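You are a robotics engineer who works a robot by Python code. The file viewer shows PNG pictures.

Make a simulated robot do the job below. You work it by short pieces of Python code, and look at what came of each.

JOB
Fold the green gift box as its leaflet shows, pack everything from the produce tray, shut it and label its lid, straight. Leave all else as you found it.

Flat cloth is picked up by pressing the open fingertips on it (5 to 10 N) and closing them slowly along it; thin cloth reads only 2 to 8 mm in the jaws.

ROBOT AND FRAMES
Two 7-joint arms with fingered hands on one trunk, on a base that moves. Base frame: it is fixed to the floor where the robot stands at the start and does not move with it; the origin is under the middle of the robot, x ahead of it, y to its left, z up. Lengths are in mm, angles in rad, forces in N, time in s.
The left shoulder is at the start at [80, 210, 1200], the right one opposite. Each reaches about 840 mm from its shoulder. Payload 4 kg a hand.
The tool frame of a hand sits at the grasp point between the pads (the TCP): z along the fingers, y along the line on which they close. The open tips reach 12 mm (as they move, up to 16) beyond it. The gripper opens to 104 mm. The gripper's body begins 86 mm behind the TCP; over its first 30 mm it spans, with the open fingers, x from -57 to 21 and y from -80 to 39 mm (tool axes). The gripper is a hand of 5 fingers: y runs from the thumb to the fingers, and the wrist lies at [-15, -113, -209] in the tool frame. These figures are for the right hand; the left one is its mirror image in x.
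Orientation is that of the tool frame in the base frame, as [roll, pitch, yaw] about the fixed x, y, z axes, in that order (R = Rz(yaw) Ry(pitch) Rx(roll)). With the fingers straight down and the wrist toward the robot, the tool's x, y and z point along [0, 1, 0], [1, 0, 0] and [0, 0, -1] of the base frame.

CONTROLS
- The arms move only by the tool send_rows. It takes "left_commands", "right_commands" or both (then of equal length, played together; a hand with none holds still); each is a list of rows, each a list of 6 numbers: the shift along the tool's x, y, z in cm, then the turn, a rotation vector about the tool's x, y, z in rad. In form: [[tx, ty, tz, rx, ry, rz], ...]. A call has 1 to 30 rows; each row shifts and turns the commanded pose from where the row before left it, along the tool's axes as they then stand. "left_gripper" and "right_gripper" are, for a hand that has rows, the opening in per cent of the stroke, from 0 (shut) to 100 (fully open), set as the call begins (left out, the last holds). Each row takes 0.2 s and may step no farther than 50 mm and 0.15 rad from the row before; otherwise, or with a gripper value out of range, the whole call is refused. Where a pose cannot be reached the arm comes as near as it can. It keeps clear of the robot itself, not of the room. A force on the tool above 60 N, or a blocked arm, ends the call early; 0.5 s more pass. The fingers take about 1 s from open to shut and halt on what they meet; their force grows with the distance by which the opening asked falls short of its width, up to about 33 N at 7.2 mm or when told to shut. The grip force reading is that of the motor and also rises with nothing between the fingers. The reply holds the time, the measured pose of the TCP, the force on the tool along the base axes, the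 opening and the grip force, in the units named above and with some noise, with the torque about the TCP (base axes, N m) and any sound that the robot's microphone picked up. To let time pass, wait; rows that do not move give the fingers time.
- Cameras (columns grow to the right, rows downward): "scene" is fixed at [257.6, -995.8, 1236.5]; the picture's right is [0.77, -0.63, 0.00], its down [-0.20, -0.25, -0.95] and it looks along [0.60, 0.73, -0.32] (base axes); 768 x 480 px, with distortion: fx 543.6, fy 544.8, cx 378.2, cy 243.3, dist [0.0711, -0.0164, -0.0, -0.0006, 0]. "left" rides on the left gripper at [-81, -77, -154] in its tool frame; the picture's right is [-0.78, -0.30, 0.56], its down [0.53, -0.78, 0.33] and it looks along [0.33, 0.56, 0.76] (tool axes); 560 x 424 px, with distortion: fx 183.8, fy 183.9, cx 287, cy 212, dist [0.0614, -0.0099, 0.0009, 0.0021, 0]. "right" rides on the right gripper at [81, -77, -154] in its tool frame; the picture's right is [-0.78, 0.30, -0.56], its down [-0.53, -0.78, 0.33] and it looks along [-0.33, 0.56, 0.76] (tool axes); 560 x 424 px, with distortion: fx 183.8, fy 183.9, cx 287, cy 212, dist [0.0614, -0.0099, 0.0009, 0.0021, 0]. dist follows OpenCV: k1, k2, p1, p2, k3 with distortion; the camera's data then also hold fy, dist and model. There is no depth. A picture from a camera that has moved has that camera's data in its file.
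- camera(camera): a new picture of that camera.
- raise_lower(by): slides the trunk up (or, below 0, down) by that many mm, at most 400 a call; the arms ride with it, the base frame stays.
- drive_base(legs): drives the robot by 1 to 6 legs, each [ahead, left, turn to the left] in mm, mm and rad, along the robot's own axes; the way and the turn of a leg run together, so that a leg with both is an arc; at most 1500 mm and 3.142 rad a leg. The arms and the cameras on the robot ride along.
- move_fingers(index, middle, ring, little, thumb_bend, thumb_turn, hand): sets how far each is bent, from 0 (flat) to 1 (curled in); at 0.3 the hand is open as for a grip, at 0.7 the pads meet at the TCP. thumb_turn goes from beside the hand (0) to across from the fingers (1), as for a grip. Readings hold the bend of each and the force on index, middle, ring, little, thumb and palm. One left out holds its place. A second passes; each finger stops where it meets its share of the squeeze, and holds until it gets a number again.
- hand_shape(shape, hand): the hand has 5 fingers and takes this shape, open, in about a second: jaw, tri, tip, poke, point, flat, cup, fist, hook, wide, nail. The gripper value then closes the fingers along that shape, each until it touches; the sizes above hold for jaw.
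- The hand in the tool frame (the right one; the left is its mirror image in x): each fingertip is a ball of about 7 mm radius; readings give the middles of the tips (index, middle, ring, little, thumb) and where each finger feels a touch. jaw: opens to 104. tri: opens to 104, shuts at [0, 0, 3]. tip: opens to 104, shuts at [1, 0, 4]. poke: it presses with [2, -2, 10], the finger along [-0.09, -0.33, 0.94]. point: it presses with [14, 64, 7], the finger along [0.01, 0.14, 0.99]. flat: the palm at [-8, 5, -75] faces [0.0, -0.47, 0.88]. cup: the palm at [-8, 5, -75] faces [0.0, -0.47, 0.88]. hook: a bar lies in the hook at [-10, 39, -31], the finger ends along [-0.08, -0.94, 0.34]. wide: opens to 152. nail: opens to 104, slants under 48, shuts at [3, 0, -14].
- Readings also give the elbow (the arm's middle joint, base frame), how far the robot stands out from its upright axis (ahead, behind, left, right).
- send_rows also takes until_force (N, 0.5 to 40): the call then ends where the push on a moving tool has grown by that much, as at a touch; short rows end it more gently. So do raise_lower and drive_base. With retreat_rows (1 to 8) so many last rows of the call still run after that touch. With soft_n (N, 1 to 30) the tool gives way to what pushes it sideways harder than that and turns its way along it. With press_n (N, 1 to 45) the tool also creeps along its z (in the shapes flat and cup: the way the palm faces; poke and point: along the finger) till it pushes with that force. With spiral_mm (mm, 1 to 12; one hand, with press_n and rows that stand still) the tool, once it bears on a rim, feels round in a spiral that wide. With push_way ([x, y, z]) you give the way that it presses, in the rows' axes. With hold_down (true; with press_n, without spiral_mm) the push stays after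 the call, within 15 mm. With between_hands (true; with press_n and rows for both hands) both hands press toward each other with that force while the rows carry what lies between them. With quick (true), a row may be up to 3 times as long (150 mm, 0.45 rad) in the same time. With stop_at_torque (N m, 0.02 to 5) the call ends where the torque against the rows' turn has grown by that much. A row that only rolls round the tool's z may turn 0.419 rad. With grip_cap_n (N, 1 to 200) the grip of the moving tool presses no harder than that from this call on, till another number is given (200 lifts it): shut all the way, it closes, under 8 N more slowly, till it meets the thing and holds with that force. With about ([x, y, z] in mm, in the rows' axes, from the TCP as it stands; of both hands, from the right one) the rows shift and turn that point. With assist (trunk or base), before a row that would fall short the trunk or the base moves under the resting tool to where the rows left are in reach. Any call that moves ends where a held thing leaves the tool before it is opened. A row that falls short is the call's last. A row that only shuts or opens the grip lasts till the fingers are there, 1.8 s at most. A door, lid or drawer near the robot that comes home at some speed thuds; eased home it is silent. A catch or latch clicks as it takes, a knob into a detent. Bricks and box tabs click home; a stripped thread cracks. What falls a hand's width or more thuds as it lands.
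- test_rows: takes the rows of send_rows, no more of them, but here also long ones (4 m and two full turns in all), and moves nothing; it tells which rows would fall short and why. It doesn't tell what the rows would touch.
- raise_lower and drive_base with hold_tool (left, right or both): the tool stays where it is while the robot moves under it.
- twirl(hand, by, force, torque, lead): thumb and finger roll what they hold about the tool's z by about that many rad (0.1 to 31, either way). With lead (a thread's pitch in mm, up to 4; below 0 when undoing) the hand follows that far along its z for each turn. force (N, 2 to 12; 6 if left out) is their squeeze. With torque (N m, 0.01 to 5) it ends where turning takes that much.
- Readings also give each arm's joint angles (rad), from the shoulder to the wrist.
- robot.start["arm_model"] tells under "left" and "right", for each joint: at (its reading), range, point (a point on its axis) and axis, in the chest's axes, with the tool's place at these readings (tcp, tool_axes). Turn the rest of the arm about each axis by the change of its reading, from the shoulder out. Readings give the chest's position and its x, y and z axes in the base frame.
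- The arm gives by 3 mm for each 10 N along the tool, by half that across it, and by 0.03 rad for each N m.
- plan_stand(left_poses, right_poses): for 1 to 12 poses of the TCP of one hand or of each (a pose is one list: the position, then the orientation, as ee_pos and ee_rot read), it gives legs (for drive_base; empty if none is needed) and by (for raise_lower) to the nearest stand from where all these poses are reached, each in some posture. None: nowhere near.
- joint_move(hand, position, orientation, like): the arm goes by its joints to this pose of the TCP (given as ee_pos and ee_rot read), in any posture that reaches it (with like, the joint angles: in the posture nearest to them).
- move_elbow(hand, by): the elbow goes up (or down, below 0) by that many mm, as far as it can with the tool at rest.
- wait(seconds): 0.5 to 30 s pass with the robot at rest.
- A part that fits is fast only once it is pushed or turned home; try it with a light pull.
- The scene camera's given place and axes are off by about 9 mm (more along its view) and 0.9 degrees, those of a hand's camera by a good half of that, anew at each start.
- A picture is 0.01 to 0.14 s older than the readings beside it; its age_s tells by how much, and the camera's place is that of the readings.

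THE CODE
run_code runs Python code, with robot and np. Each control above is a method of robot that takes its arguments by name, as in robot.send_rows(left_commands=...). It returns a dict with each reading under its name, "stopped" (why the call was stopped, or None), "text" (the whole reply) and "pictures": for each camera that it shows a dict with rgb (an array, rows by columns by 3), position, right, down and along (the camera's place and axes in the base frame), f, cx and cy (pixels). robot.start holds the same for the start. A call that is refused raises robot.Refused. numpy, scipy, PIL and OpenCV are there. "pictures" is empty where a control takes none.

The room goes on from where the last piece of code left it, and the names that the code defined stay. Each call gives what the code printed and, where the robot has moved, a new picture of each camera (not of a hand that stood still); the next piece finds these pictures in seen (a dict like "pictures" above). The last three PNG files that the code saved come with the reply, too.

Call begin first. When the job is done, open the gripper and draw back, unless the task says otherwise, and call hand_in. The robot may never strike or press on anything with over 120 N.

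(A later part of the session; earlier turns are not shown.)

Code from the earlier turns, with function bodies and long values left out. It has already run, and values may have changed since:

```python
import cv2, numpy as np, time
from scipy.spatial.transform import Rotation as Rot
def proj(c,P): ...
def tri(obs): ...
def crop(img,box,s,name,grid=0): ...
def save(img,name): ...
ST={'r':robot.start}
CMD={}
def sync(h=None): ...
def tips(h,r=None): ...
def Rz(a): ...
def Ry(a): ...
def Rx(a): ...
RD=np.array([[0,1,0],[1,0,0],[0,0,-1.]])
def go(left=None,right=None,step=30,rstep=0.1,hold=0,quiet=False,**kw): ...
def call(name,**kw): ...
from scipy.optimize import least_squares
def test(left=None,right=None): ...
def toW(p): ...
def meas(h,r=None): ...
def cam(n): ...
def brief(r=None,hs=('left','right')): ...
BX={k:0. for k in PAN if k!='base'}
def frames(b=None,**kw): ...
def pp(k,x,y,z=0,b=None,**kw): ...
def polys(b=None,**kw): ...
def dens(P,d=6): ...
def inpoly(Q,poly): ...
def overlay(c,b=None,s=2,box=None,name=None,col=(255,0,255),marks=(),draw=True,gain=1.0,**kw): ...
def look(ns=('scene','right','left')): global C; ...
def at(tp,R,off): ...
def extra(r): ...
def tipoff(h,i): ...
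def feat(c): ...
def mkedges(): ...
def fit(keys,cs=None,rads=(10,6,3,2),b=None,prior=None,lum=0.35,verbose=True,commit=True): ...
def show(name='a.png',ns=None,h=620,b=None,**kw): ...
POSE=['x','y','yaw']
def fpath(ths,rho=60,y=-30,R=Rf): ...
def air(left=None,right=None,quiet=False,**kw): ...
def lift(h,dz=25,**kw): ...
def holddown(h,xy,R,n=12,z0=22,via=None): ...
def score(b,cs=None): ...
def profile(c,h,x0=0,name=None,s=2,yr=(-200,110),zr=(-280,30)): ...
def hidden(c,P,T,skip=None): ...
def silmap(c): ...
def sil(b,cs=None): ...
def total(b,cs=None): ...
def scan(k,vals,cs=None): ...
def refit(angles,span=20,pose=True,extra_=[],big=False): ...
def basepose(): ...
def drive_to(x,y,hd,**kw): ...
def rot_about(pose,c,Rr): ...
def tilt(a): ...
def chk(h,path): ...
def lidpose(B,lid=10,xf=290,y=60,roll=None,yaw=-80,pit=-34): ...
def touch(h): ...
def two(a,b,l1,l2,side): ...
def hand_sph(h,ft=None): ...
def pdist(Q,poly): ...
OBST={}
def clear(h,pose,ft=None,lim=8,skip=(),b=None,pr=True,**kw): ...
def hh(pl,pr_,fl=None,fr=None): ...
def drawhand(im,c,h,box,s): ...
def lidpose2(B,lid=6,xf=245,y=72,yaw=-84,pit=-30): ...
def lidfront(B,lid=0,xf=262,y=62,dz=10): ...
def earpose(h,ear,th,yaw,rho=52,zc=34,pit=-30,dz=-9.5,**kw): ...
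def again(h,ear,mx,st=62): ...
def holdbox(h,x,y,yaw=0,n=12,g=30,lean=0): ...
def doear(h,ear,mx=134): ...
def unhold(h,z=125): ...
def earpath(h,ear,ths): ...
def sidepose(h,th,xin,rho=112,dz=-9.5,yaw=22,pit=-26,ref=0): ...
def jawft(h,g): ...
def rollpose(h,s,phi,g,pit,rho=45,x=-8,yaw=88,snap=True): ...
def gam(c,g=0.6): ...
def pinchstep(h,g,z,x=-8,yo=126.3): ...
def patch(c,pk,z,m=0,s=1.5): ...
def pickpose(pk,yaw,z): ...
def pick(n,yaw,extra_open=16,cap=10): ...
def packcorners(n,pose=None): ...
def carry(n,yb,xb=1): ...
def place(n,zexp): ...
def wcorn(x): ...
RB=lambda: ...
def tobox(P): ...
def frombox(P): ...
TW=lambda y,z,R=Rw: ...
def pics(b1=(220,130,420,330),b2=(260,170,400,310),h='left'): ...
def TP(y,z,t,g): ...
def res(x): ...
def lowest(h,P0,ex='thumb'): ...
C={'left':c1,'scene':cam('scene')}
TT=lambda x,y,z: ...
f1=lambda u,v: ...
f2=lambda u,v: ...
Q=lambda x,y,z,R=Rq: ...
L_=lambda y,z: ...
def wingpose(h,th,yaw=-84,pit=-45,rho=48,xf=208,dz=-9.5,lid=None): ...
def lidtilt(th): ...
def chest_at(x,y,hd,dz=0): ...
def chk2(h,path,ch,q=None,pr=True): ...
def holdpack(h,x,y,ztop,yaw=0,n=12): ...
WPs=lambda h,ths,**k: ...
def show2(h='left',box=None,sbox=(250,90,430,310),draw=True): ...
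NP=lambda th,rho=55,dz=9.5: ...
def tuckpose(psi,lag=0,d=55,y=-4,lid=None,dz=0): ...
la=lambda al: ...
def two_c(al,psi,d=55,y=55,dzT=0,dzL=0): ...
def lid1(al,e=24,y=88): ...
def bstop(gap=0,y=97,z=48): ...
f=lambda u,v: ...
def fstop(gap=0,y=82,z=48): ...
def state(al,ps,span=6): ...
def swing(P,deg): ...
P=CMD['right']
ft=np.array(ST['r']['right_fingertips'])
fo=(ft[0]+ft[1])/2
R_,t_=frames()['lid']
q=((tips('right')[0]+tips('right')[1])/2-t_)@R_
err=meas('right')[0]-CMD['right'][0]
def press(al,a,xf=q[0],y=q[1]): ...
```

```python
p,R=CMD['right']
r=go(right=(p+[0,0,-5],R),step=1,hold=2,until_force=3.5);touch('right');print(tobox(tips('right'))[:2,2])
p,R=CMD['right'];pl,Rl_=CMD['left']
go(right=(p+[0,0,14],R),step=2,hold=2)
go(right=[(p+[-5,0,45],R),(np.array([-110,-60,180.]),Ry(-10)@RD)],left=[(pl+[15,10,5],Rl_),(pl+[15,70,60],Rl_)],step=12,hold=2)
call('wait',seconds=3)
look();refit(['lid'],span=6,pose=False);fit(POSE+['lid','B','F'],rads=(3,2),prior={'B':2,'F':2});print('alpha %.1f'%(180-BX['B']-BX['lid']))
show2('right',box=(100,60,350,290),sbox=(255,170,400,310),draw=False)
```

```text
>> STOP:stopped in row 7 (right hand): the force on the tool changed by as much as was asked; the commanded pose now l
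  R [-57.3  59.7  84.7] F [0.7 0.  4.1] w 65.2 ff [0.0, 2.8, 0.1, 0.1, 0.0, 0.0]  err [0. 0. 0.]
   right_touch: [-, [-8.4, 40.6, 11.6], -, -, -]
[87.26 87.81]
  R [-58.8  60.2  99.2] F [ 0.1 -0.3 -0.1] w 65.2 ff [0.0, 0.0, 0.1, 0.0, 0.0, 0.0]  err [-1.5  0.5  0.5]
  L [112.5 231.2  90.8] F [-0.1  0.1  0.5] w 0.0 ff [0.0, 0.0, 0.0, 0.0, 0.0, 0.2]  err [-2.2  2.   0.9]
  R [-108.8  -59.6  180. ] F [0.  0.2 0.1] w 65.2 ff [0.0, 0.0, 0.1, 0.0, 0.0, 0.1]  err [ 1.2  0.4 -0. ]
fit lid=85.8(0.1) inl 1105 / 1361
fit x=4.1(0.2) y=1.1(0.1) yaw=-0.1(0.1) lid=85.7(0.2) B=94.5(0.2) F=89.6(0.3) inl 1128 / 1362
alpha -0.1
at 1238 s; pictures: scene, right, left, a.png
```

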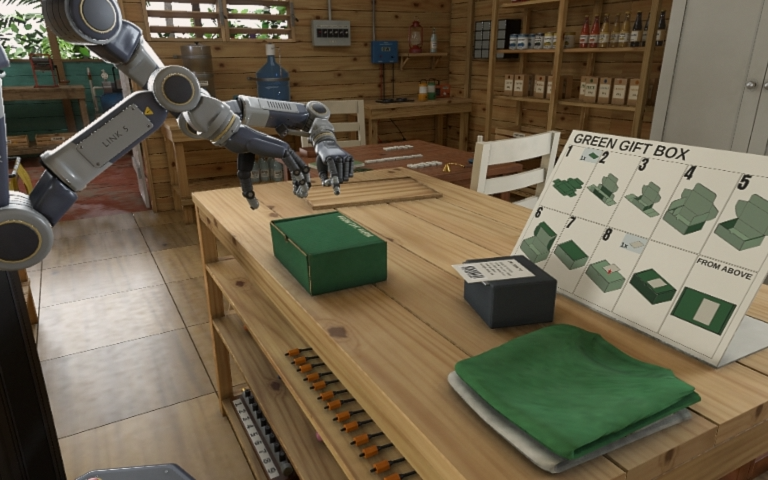

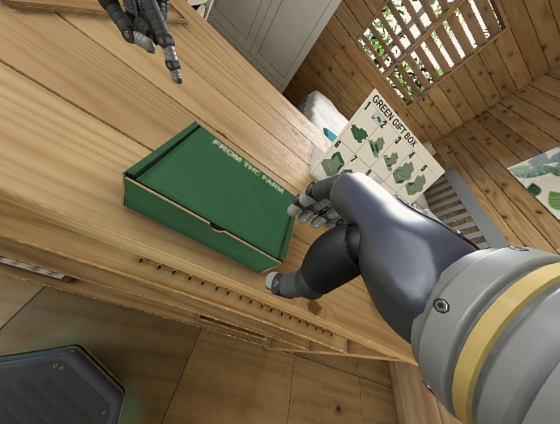

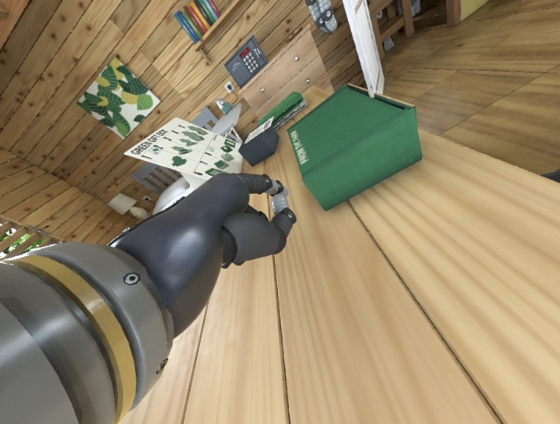

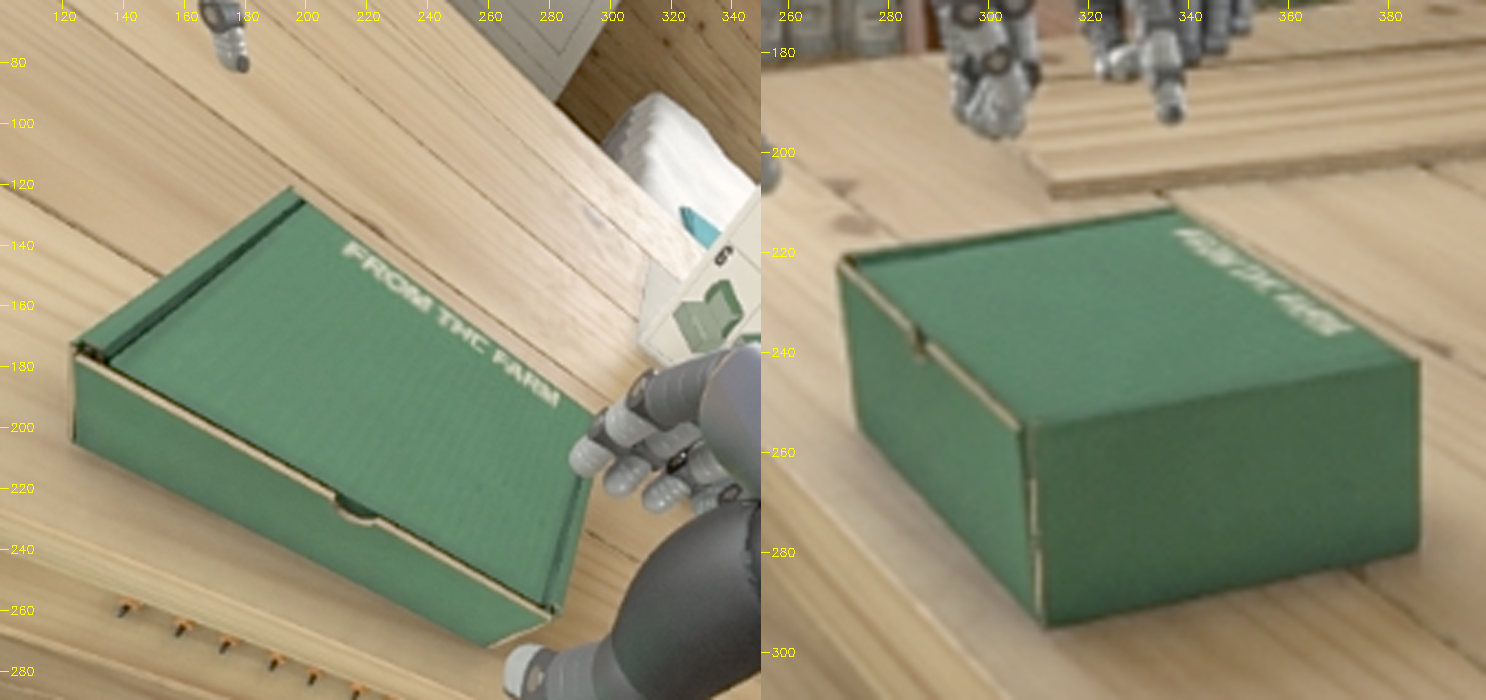

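```python
air(left=(np.array([-70,220,200.]),Rz(-30)@Ry(-25)@RD),right=(np.array([-110,-170,200.]),Ry(-25)@RD),quiet=True)
drive_to(-540,-40,0,hold_tool='both')
call('raise_lower',by=-60,hold_tool='both');call('wait',seconds=.5);sync()
go(right=CMD['right'],right_gripper=30,hold=3,quiet=True)
# camera aimed at the label from the front-left and above
def campose(h,target,cpos,up=(0,0,1)):
    c=cam(h);p,R=meas(h);A=np.c_[c['right'],c['down'],c['along']];Rt_=R.T@A;ot=R.T@(c['position']-p)
    return Rt_,ot
V1=(np.array([100,-400,150.]),Rz(-45)@Ry(-10)@RD)
t=test(right=V1);clear('right',V1,lim=25)
V2=(np.array([150,-385,175.]),Rz(-30)@Ry(-15)@RD);clear('right',V2,lim=25);t=test(right=[V1,V2])
look();save(crop(C['scene'],(440,220,760,400),4.5,None,20),'a.png')
```

```text
base [-535.83  -32.62   -0.89]
  L [-66.4 214.6 198. ] F [ 0.1 -0.  -0.5] w 0.0 ff [0.0, 0.0, 0.0, 0.1, 0.0, 0.0]  err [0. 0. 0.]
  R [-111.7 -174.5  200. ] F [0.  0.  0.1] w 65.2 ff [0.0, 0.0, 0.1, 0.0, 0.0, 0.0]  err [0. 0. 0.]
TEST every row is in reach
right fingertips at the last pose, as now bent (base frame): [[844.0, -538.0, 968.0], [830.0, -548.0, 968.0], [816.0, -557.0, 972.0], [803.0, -565.0, 984.0], [814.0, -503.0, 961.0]]
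   [ 100. -400.  150.] {} 
   [ 150. -385.  175.] {} 
TEST every row is in reach
right fingertips at the last pose, as now bent (base frame): [[900.0, -529.0, 995.0], [888.0, -541.0, 995.0], [877.0, -554.0, 999.0], [866.0, -564.0, 1011.0], [862.0, -503.0, 984.0]]
at 1254 s; pictures: scene, right, left, a.png
```

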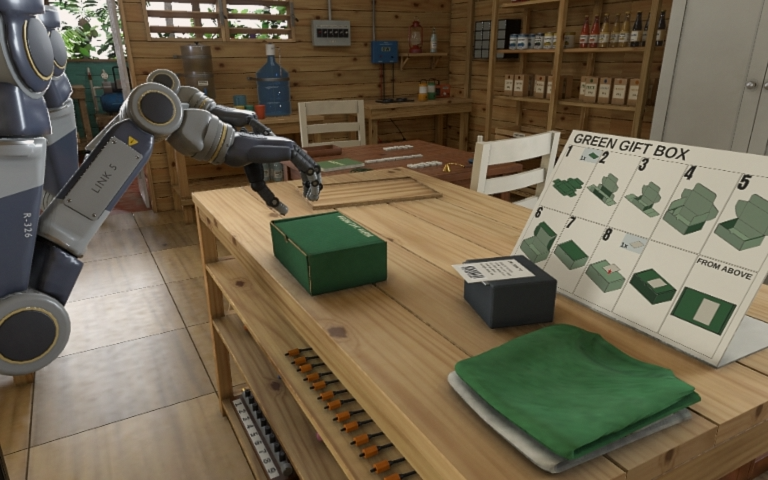

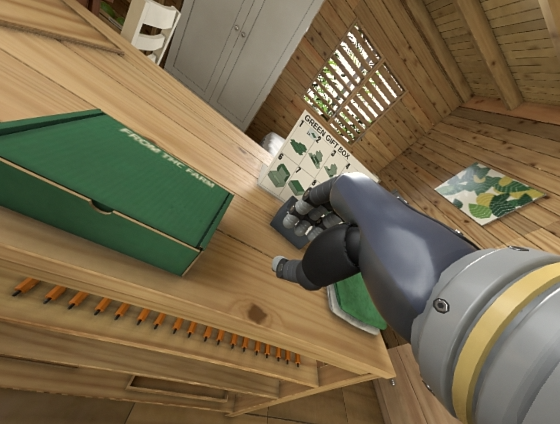

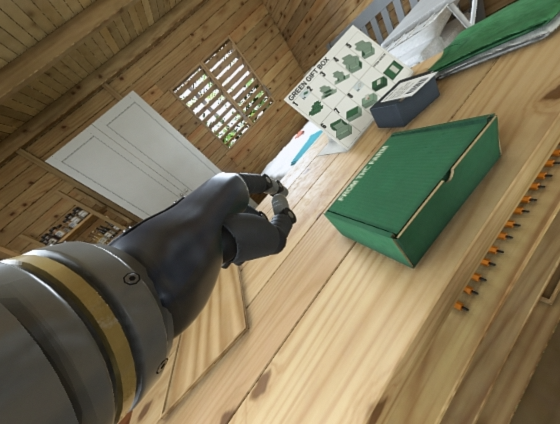

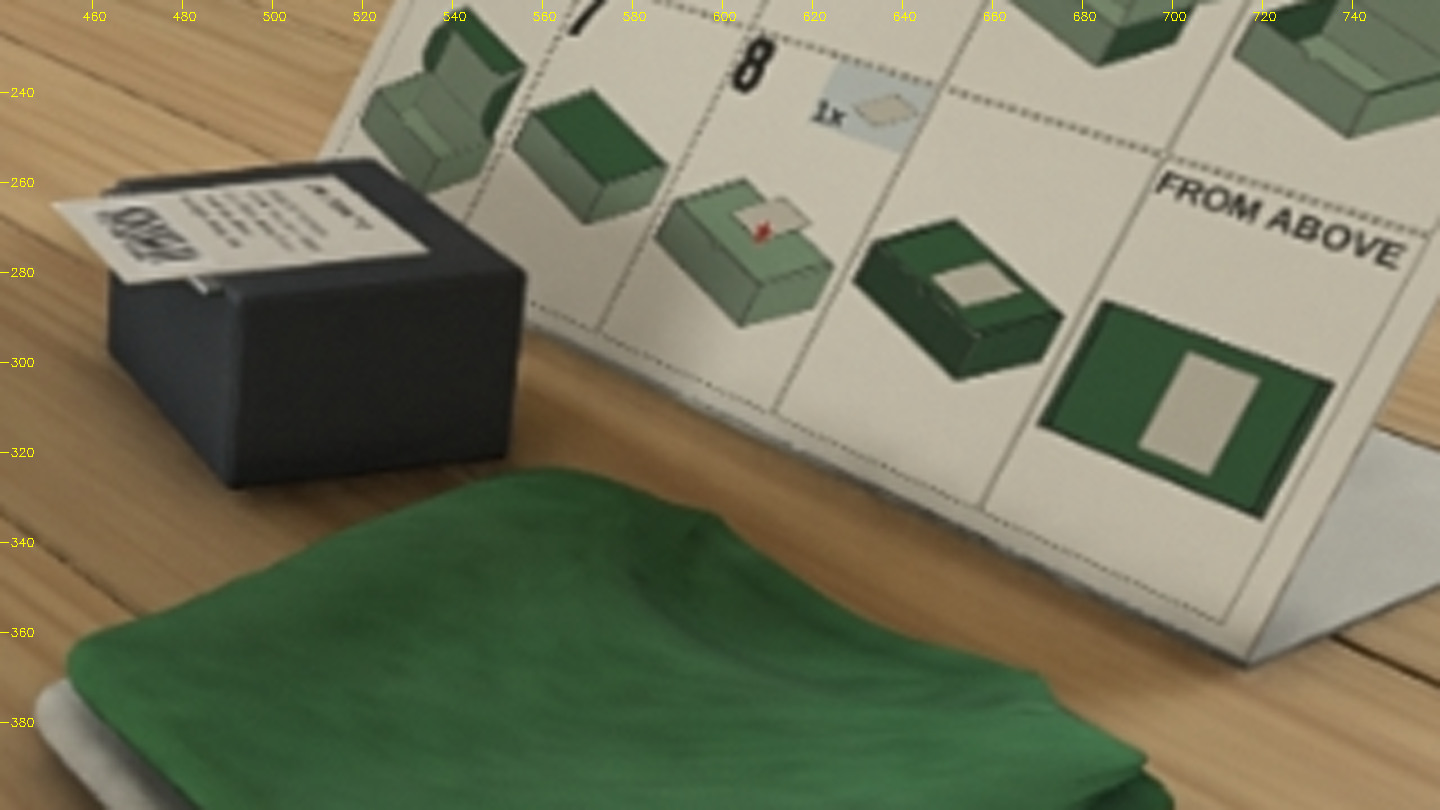

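```python
air(right=[(np.array([0,-300,190.]),Rz(-20)@Ry(-15)@RD),V1],hold=3)
cv1=cam('right')
V3=(np.array([215,-560,150.]),Rz(-45)@Ry(-35)@RD);clear('right',V3,lim=40);t=test(right=[V2,V3])
air(right=V2,hold=3)
cv2_=cam('right')
save(np.hstack([crop(cv1,(100,0,400,300),2.4,None,20),crop(cv2_,(100,0,400,300),2.4,None,20)]),'a.png')
ims=[cam('scene')['rgb'].astype(float) for _ in range(6)];S=np.mean(ims,0)
src=np.float32([[1106,299],[1336,383],[1262,520],[1037,424]])/4.5+[440-.5,220-.5]
dst=np.float32([[0,0],[240,0],[240,158],[0,158]])*4+60
H_=cv2.getPerspectiveTransform(src.astype(np.float32),dst.astype(np.float32))
o=cv2.warpPerspective((255*(S/255)**.7).astype(np.uint8),H_,(1080,752),flags=cv2.INTER_CUBIC)
for x in range(0,241,20): cv2.line(o,(60+4*x,30),(60+4*x,45),(255,0,0),1);cv2.putText(o,str(x-120),(45+4*x,25),0,.45,(255,0,0),1)
for y in range(-1,160,20): cv2.line(o,(30,60+4*y),(45,60+4*y),(255,0,0),1);cv2.putText(o,str(79-y),(0,60+4*y),0,.45,(255,0,0),1)
save(o,'b.png')
```

```text
R [ 102.6 -398.4  150.8] F [0.8 0.1 0.4] w 31.1 ff [0.0, 0.1, 0.0, 0.1, 0.1, 0.1]  err [2.6 1.6 0.8]
   [ 215. -560.  150.] {} 
TEST every row is in reach
right fingertips at the last pose, as now bent (base frame): [[923.0, -716.0, 977.0], [909.0, -725.0, 977.0], [894.0, -733.0, 981.0], [878.0, -737.0, 992.0], [897.0, -686.0, 951.0]]
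  R [ 151.1 -383.6  175.1] F [ 0.5 -0.3 -0.8] w 31.1 ff [0.0, 0.0, 0.0, 0.0, 0.1, 0.0]  err [1.1 1.4 0.1]
at 1259 s; pictures: scene, right, a.png, b.png
```

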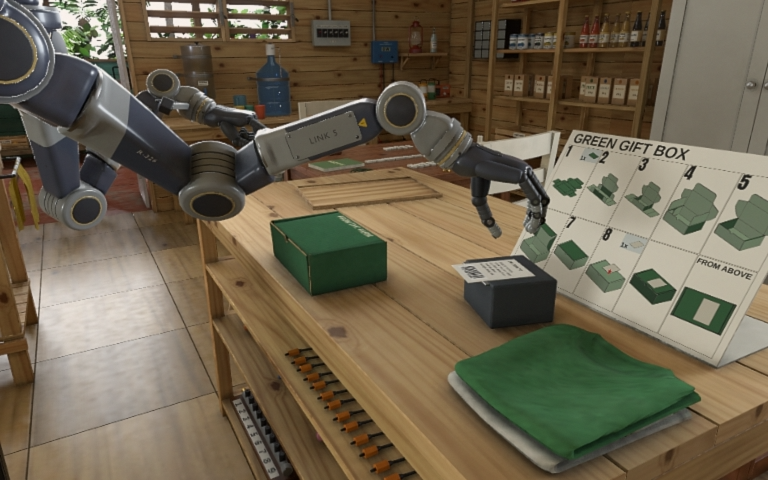

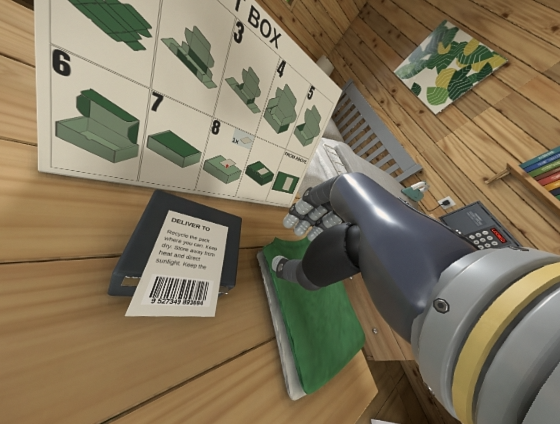

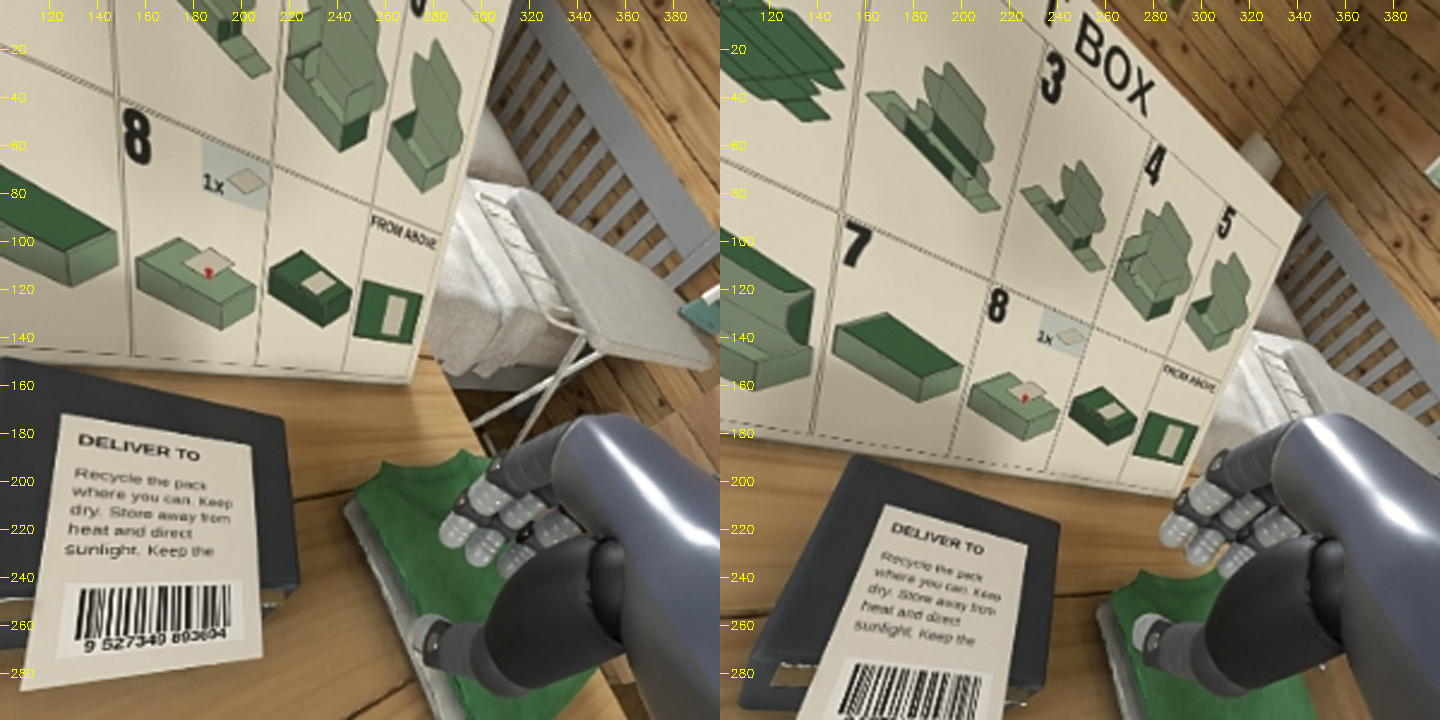

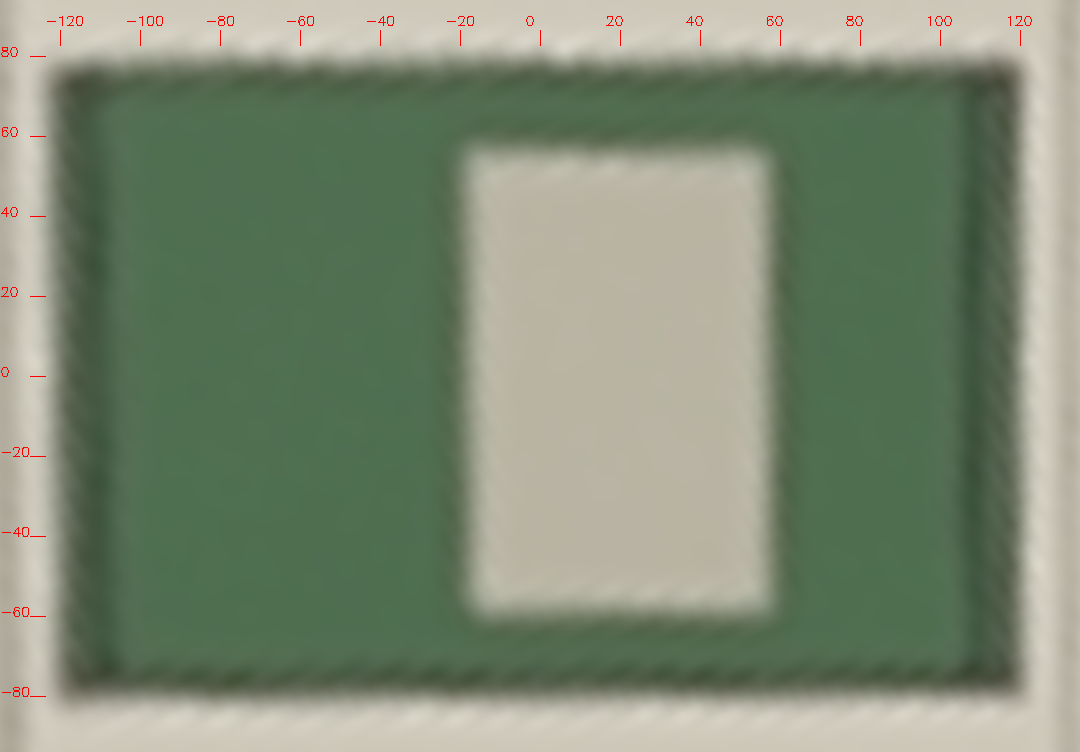

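```python
save(np.hstack([crop(gam(cv1),(85,150,245,310),4.4,None,20),crop(gam(cv2_),(95,175,255,335),4.4,None,20)]),'a.png')
save(crop((255*(S/255)**.6).astype(np.uint8),(445,245,565,335),9,None,10),'b.png')
```

```text
at 1259 s; pictures: a.png, b.png
```

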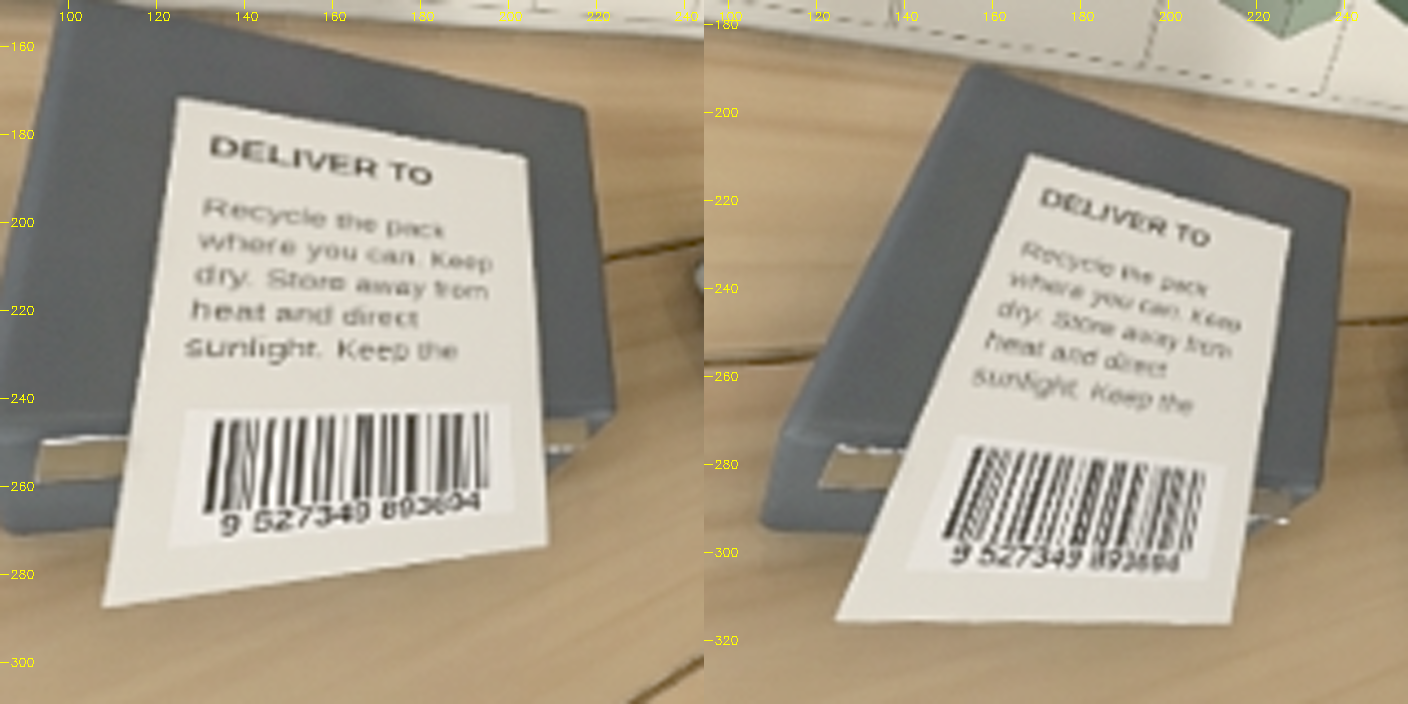

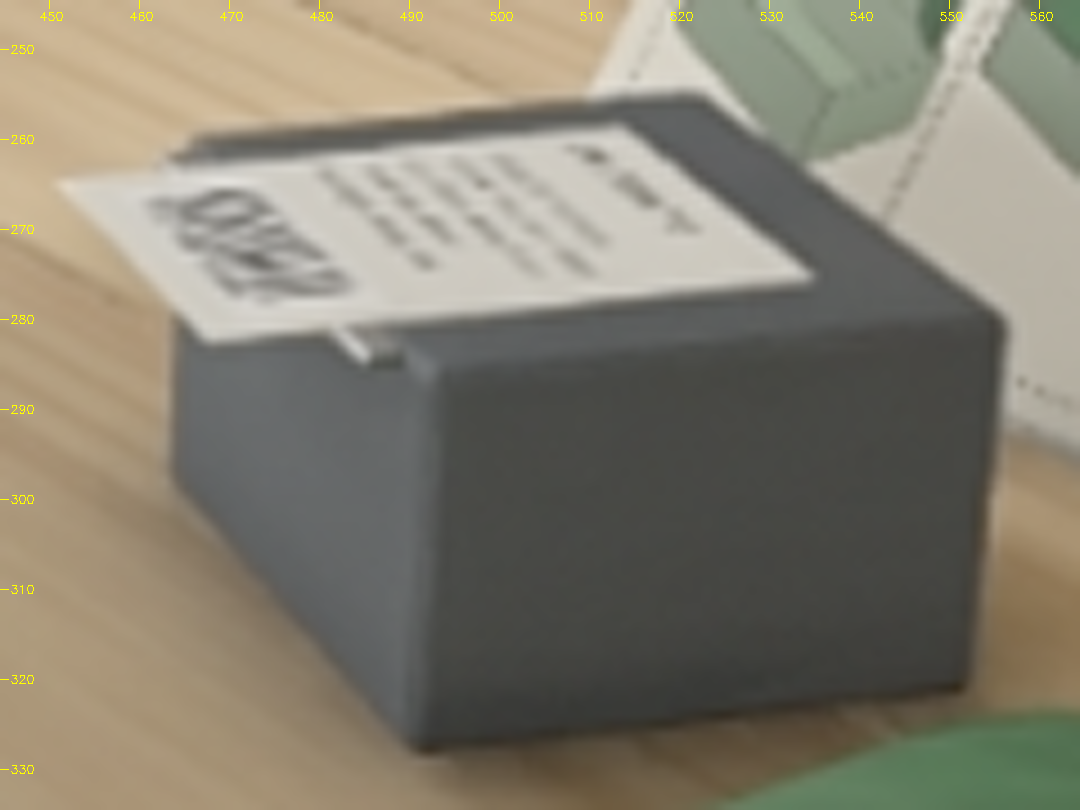

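```python
g1=lambda u,v:(85+u/4.4-.5,150+v/4.4-.5);g2=lambda u,v:(95+(u-704)/4.4-.5,175+v/4.4-.5);g3=lambda u,v:(445+u/9-.5,245+v/9-.5)
cs=C['scene']
OB=[(g1(102,607),g2(834,620),g3(52,185)),(g1(549,545),g2(1231,624),g3(205,343)),(g1(526,156),g2(1290,230),g3(818,278)),(g1(178,97),g2(1028,153),g3(622,125))]
LC=[]
for a,b,c_ in OB:
    p,e=tri([(cv1,a),(cv2_,b),(cs,c_)]);p2,e2=tri([(cv1,a),(cv2_,b)]);LC.append(p);print(p,e,p2)
LC=np.array(LC)
def labc(x,L=114,W=76):
    R=Rz(x[3])@Ry(x[4])@Rx(x[5]);return np.array([[-L/2,W/2,0],[-L/2,-W/2,0],[L/2,-W/2,0],[L/2,W/2,0]])@R.T+x[:3]
s=least_squares(lambda x:np.concatenate([(proj(c_,labc(x,x[6],x[7]))-np.array([o[i] for o in OB])).ravel() for i,c_ in enumerate((cv1,cv2_,cs))]),[173,-316,74.5,-14.6,0,0,114,76]);print(s.x,np.abs(s.fun).max());LX=s.x
Rl0=Rz(LX[3])
for nm,o in (('barR',[(cv1,g1(583,449)),(cv2_,g2(1290,521)),(cs,g3(368,362))]),('barL',[(cv1,g1(35,483)),(cv2_,g2(818,488))]),('topFR',[(cv1,g1(615,413)),(cv2_,g2(1322,487)),(cs,g3(432,372))])):
    p,e=tri(o);print(nm,(p-LX[:3])@Rl0,e)
```

```text
[ 127.39 -266.28   74.39] [0.9, 1.8, 2.5] [ 125.24 -266.19   92.84]
[ 108.4  -340.71   74.71] [0.9, 1.5, 2.1] [ 106.66 -330.36  104.03]
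[ 219.64 -368.67   75.84] [0.8, 1.2, 1.5] [ 212.7  -362.59   88.94]
[ 238.12 -294.56   76.52] [0.5, 1.5, 1.7] [ 236.41 -294.3    80.44]
[ 173.83 -317.78   75.69  -14.19   -0.63    0.5   113.95   76.51] 1.9141617426172957
barR [-33.16 -49.71  -2.22] [1.4, 2.2, 1.4]
barL [-37.22  48.69  14.06] [0.4, 0.4]
topFR [-24.21 -57.99  -1.1 ] [0.9, 2.1, 2.3]
at 1259 s; pictures: none, as the robot has not moved
```

```python
call('hand_shape',hand='right',shape='tri');go(right=CMD['right'],right_gripper=20,hold=4,quiet=True);print(ST['r']['right_fingertips'])
LX[2]=75.3;OBST['disp']=(LX[:3]*[1,1,0]+Rl0@[29,0,37.5],Rl0,np.array([62.,58,37.5]))
def LP(s=-45,dz=0,a=66,lat=0):
    return at(LX[:3]+Rl0@[s,lat,0]+[0,0,dz],Rl0@Ry(-a)@RD,[0,0,3])
way=[(np.array([60,-300,190.]),Rz(-20)@Ry(-35)@RD),LP(-125,60,62),LP(-105,0),LP(-70,0),LP()]
for P in way: clear('right',P,lim=25,skip=('label',))
chk2('right',way,None);t=test(right=way)
```

```text
[[9.2, 17.0, 4.3], [-8.3, 16.7, 3.5], [-25.2, -6.9, -55.6], [-36.9, -8.4, -62.1], [-0.2, -19.3, 3.3]]
   [  60. -300.  190.] {} 
   [  50. -286.  137.] {} 
   [  69. -291.   77.] {} 
   [ 103. -300.   77.] {} table:wrist 21; disp:index_tip 25
   [ 128. -306.   77.] {} table:wrist 14; disp:index_tip 8
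tcp [  60. -300.  190.] wrist [-145. -241.  296.] elbow [-392. -175.  138.] q [-0.7  0.4  0.8  1.8 -0.4 -0.8  0.1] 
tcp [  50. -286.  137.] wrist [-184. -243.  135.] elbow [-464. -353.  142.] q [-1.7 -0.3  1.3  1.6 -1.6 -0.6  1.9] 
tcp [  69. -291.   77.] wrist [-172. -253.   63.] elbow [-458. -317.  131.] q [-1.9 -0.2  1.6  1.3 -2.2 -0.7  2.4] ERR 7 0.02
tcp [ 103. -300.   77.] wrist [-164. -277.   75.] elbow [-452. -338.  137.] q [-1.9 -0.3  1.6  1.3 -2.1 -0.6  2.4] ERR 32 0.08
tcp [ 128. -306.   77.] wrist [-159. -293.   83.] elbow [-448. -352.  142.] q [-1.9 -0.4  1.6  1.3 -2.1 -0.5  2.5] ERR 52 0.11
TEST every row is in reach
right fingertips at the last pose, as now bent (base frame): [[886.0, -432.0, 909.0], [878.0, -447.0, 909.0], [813.0, -434.0, 911.0], [802.0, -442.0, 913.0], [868.0, -433.0, 876.0]]
at 1262 s; pictures: scene, right
```

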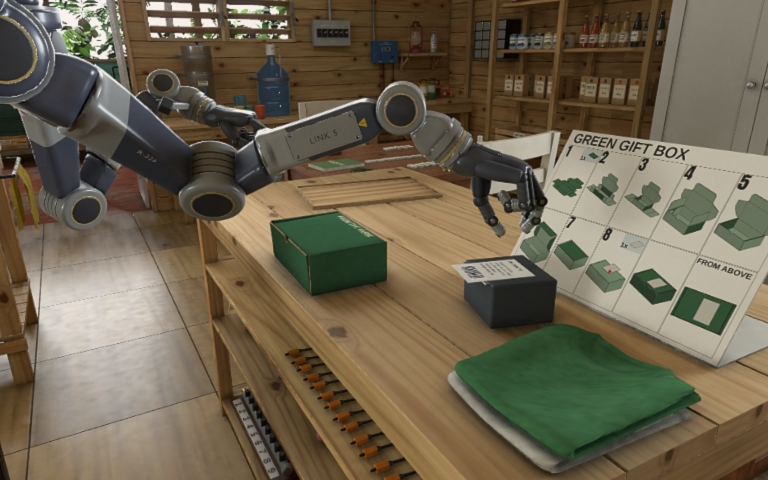

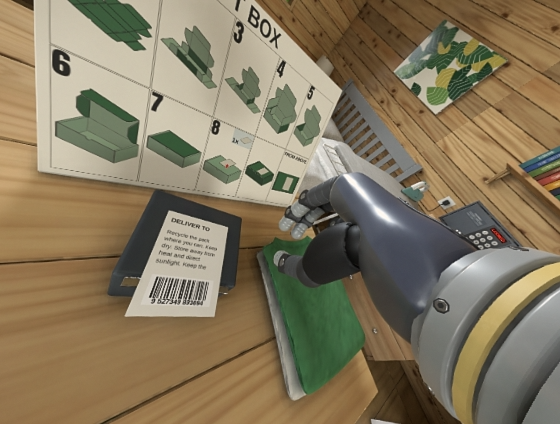

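```python
air(right=way[:2],step=20);print(ST['r']['right_joint angles'],toW(ST['r']['right_elbow']))
t=test(right=way[2:]);chk2('right',way[2:],None)
```

```text
R [  49.2 -287.3  136. ] F [-0.1  0.3  0.1] w 20.5 ff [0.1, 0.0, 0.0, 0.0, 0.0, 0.0]  err [-0.9 -0.9 -0.7]
[-1.529, -0.187, 1.316, 1.578, -1.803, -0.485, 1.962] [-480.76 -307.07  130.6 ]
TEST every row is in reach
right fingertips at the last pose, as now bent (base frame): [[886.0, -432.0, 909.0], [878.0, -447.0, 909.0], [814.0, -434.0, 911.0], [802.0, -442.0, 913.0], [868.0, -433.0, 876.0]]
tcp [  69. -291.   77.] wrist [-173. -253.   63.] elbow [-459. -317.  131.] q [-1.9 -0.2  1.6  1.3 -2.2 -0.7  2.4] ERR 8 0.02
tcp [ 103. -300.   77.] wrist [-165. -277.   75.] elbow [-453. -338.  137.] q [-1.9 -0.3  1.6  1.3 -2.1 -0.6  2.4] ERR 33 0.08
tcp [ 128. -306.   77.] wrist [-160. -293.   83.] elbow [-449. -352.  142.] q [-1.9 -0.4  1.6  1.3 -2.1 -0.5  2.5] ERR 52 0.11
at 1266 s; pictures: scene, right
```

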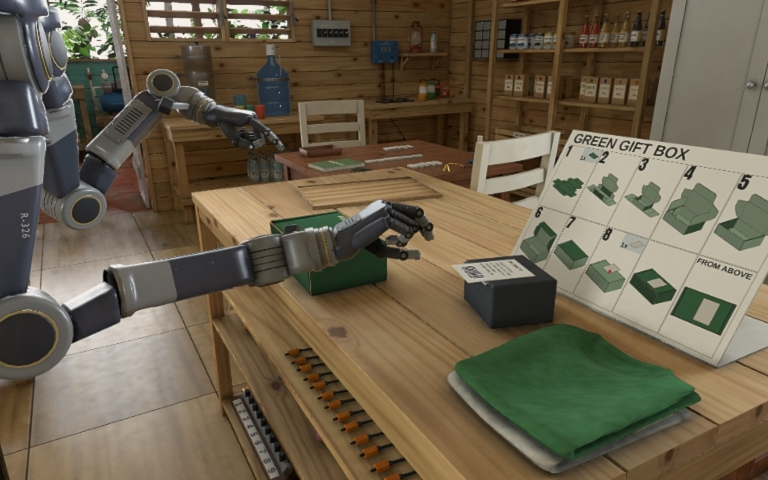

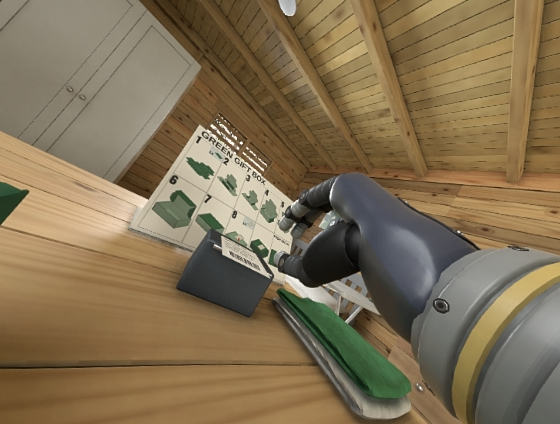

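```python
air(right=[way[2]],step=10);print(ST['r']['right_joint angles'],toW(ST['r']['right_elbow']))
air(right=[LP(-78)],step=8,hold=3);print(ST['r']['right_joint angles'],toW(ST['r']['right_elbow']))
print((tips('right')-LX[:3])@Rl0)
look(('scene','right'))
def labov(c,box,s,x=None,marks=()):
    im=crop(gam(c),box,s,None,20)
    for u,v in (proj(c,dens(labc(LX if x is None else x),5))-box[:2]+.5)*s: cv2.circle(im,(int(u),int(v)),1,(255,0,255),-1)
    return im
save(np.hstack([labov(C['right'],(190,150,350,310),4.4),labov(C['scene'],(380,205,540,365),4.4)]),'a.png')
```

```text
R [  69.  -290.8   76.8] F [0.1 0.  0.1] w 20.5 ff [0.0, 0.0, 0.1, 0.0, 0.0, 0.0]  err [-0.4  0.6  0.3]
[0.456, 0.063, -0.497, 1.241, -2.606, -0.564, 2.646] [-458.86 -254.26  120.4 ]
  R [  95.2 -297.9   76. ] F [-0.   0.   0.1] w 20.5 ff [0.0, 0.0, 0.1, 0.0, 0.0, 0.1]  err [-0.3  0.1 -0.5]
[0.422, 0.159, -0.501, 1.15, -2.531, -0.578, 2.621] [-433.   -265.32  123.2 ]
[[ -70.16    9.17   14.43]
 [ -71.03   -8.33   14.47]
 [-134.61  -25.19   17.27]
 [-141.16  -36.89   18.57]
 [ -86.02   -0.19  -18.25]]
at 1272 s; pictures: scene, right, a.png
```

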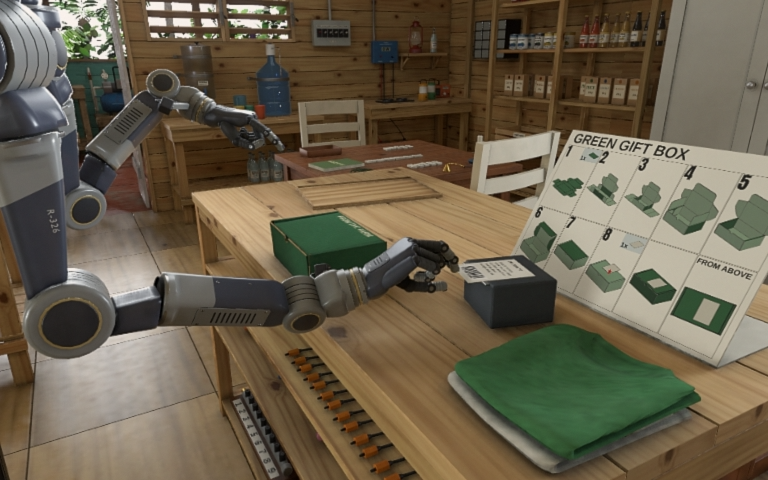

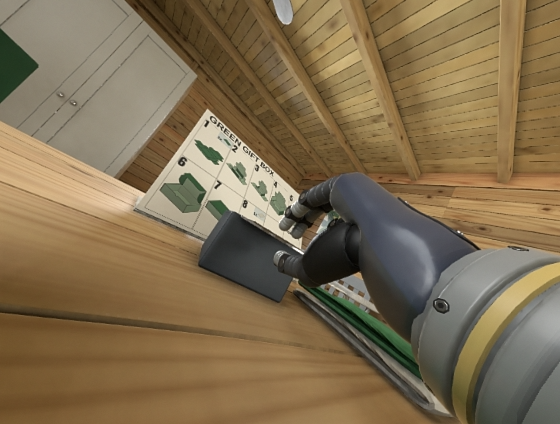

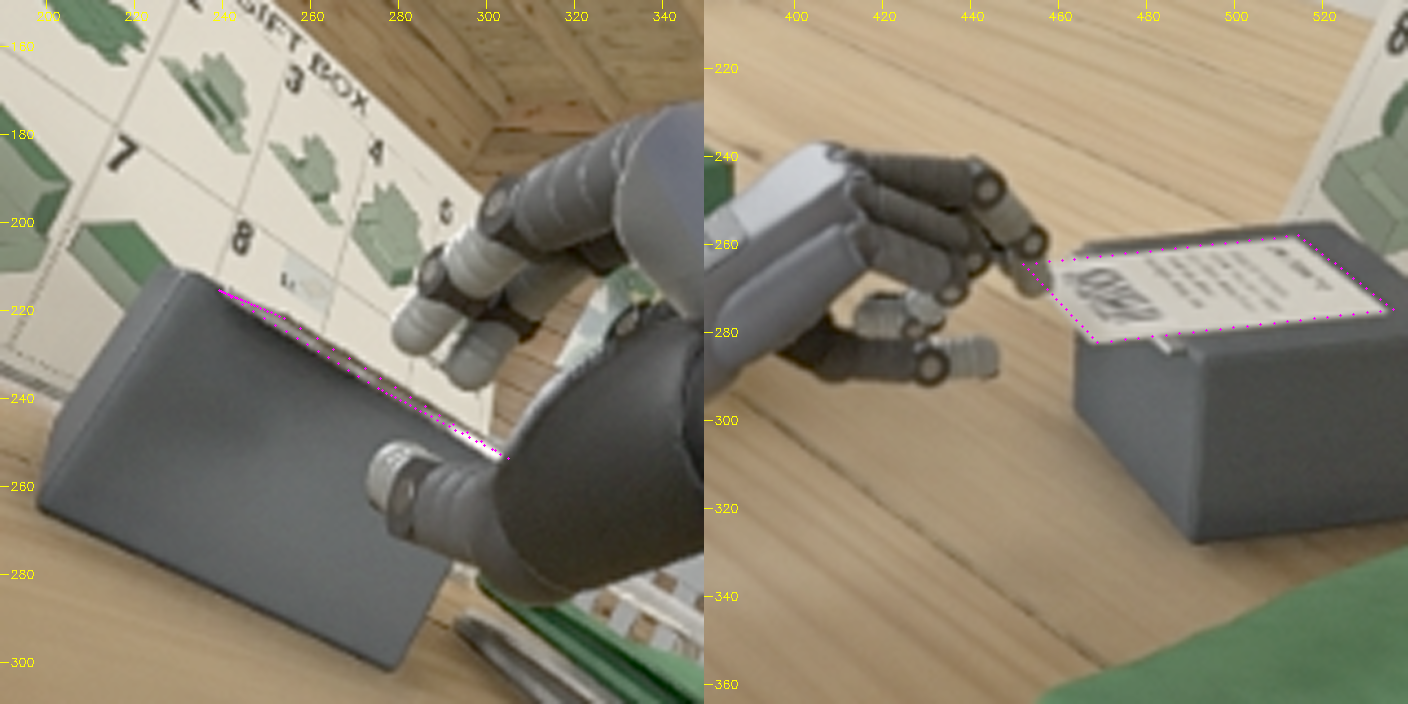

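```python
def LP(s=-44,dz=0,a=66,lat=0):
    return at(LX[:3]+Rl0@[s,lat,0]+[0,0,dz],Rl0@Ry(-a)@RD,[0,-1.5,3])
go(right=CMD['right'],right_gripper=17,hold=2,quiet=True)
r=go(right=LP(-44.5),step=3,hold=3,until_force=3);touch('right');print((tips('right')[[0,1,4]]-LX[:3])@Rl0)
if not r.get('stopped'):
    e_=meas('right')[0]-CMD['right'][0]
    if np.linalg.norm(e_)>1.2: P=CMD['right'];sync('right');go(right=P,hold=2)
    r=go(right=CMD['right'],hold=12,right_gripper=0,grip_cap_n=7);touch('right');print((tips('right')[[0,1,4]]-LX[:3])@Rl0)
look(('scene','right'))
save(np.hstack([labov(C['right'],(190,150,350,310),4.4),labov(C['scene'],(400,205,560,365),4.4)]),'a.png')
```

```text
R [ 129.7 -307.    76.7] F [-0.1  0.  -0.1] w 19.1 ff [0.0, 0.0, 0.0, 0.0, 0.1, 0.1]  err [ 1.  -0.7 -1.2]
[[-35.08   7.86  14.18]
 [-35.73  -8.64  14.88]
 [-49.97  -0.39 -15.43]]
  R [ 127.9 -305.    79.1] F [-0.2 -0.1 -0. ] w 19.1 ff [0.0, 0.0, 0.1, 0.0, 0.1, 0.0]  err [-0.7  1.4  1.2]
  R [ 128.1 -305.    79.3] F [0.8 0.1 1.2] w 0.6 ff [4.3, 3.5, 0.0, 0.0, 5.9, 0.1]  err [-0.5  1.3  1.4]
   right_touch: [[7.7, 1.2, 6.1], [-8.1, 0.7, 8.4], -, -, [0.5, -3.9, -3.6]]
[[-41.43   8.86   6.25]
 [-41.38  -7.54   8.11]
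 [-48.82   0.45  -4.57]]
at 1281 s; pictures: scene, right, a.png
```

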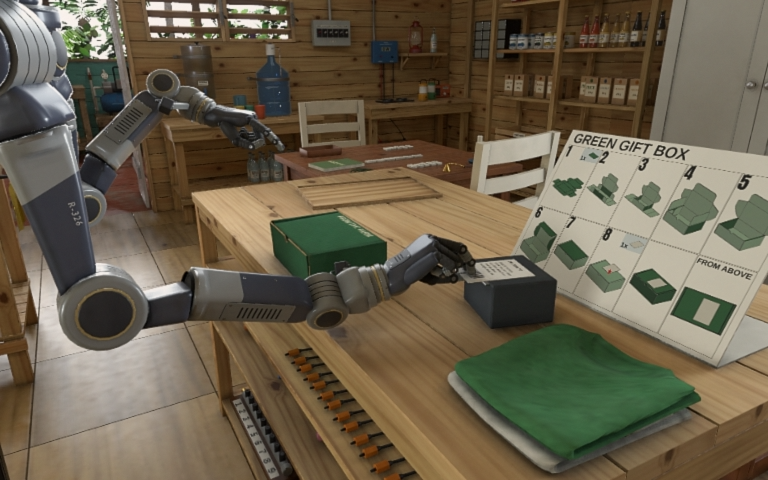

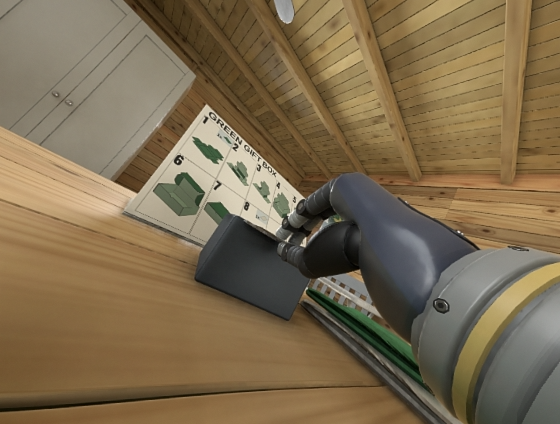

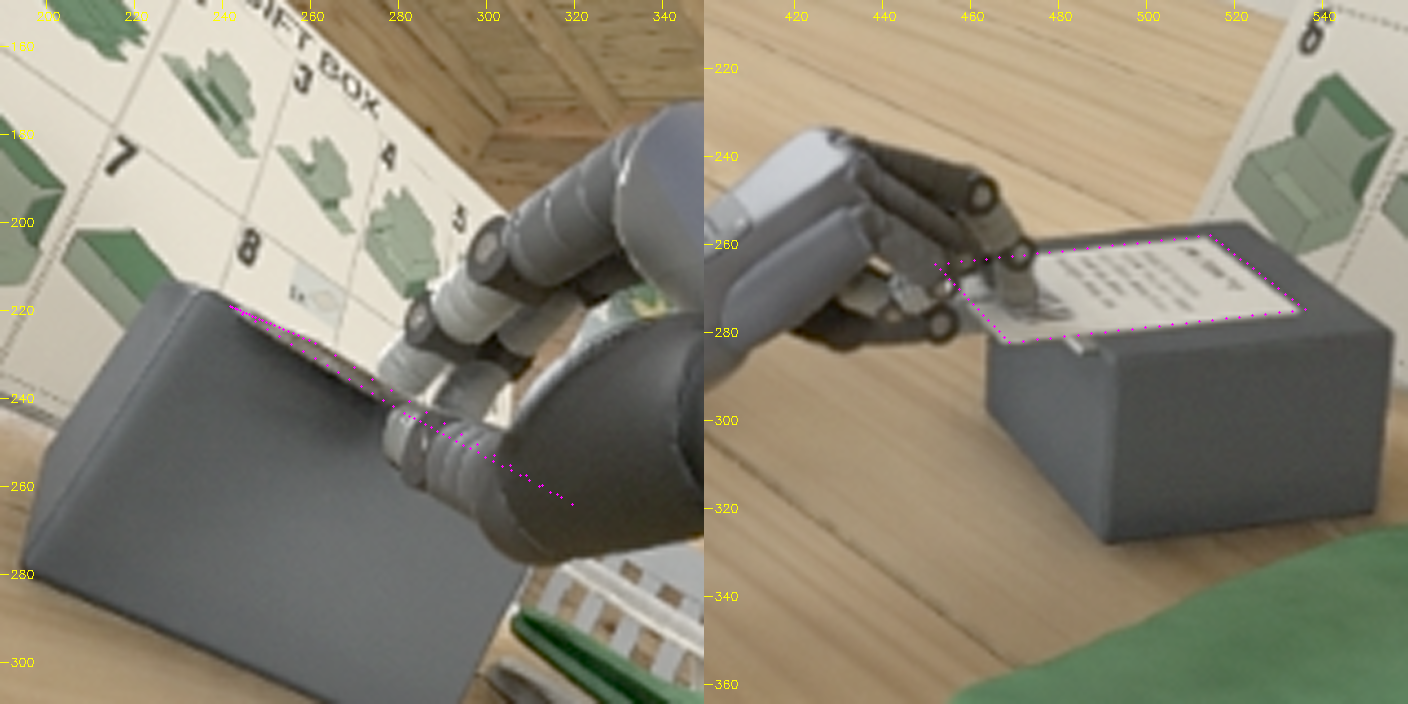

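```python
r=go(right=[LP(-52,3,66.5),LP(-62,14,69)],step=2,rstep=0.03,hold=3,until_force=5);touch('right')
look(('scene','right'))
save(np.hstack([labov(C['right'],(190,150,350,310),4.4),labov(C['scene'],(400,205,560,365),4.4)]),'a.png')
```

```text
R [ 110.8 -300.4   91.2] F [-0.1 -0.   0.3] w 0.0 ff [2.9, 2.1, 0.0, 0.0, 4.9, 0.1]  err [-0.7  1.6 -0.6]
   right_touch: [[8.8, -0.8, 5.9], [-9.1, -1.5, 5.6], -, -, [-0.1, -1.8, 0.9]]
at 1284 s; pictures: scene, right, a.png
```

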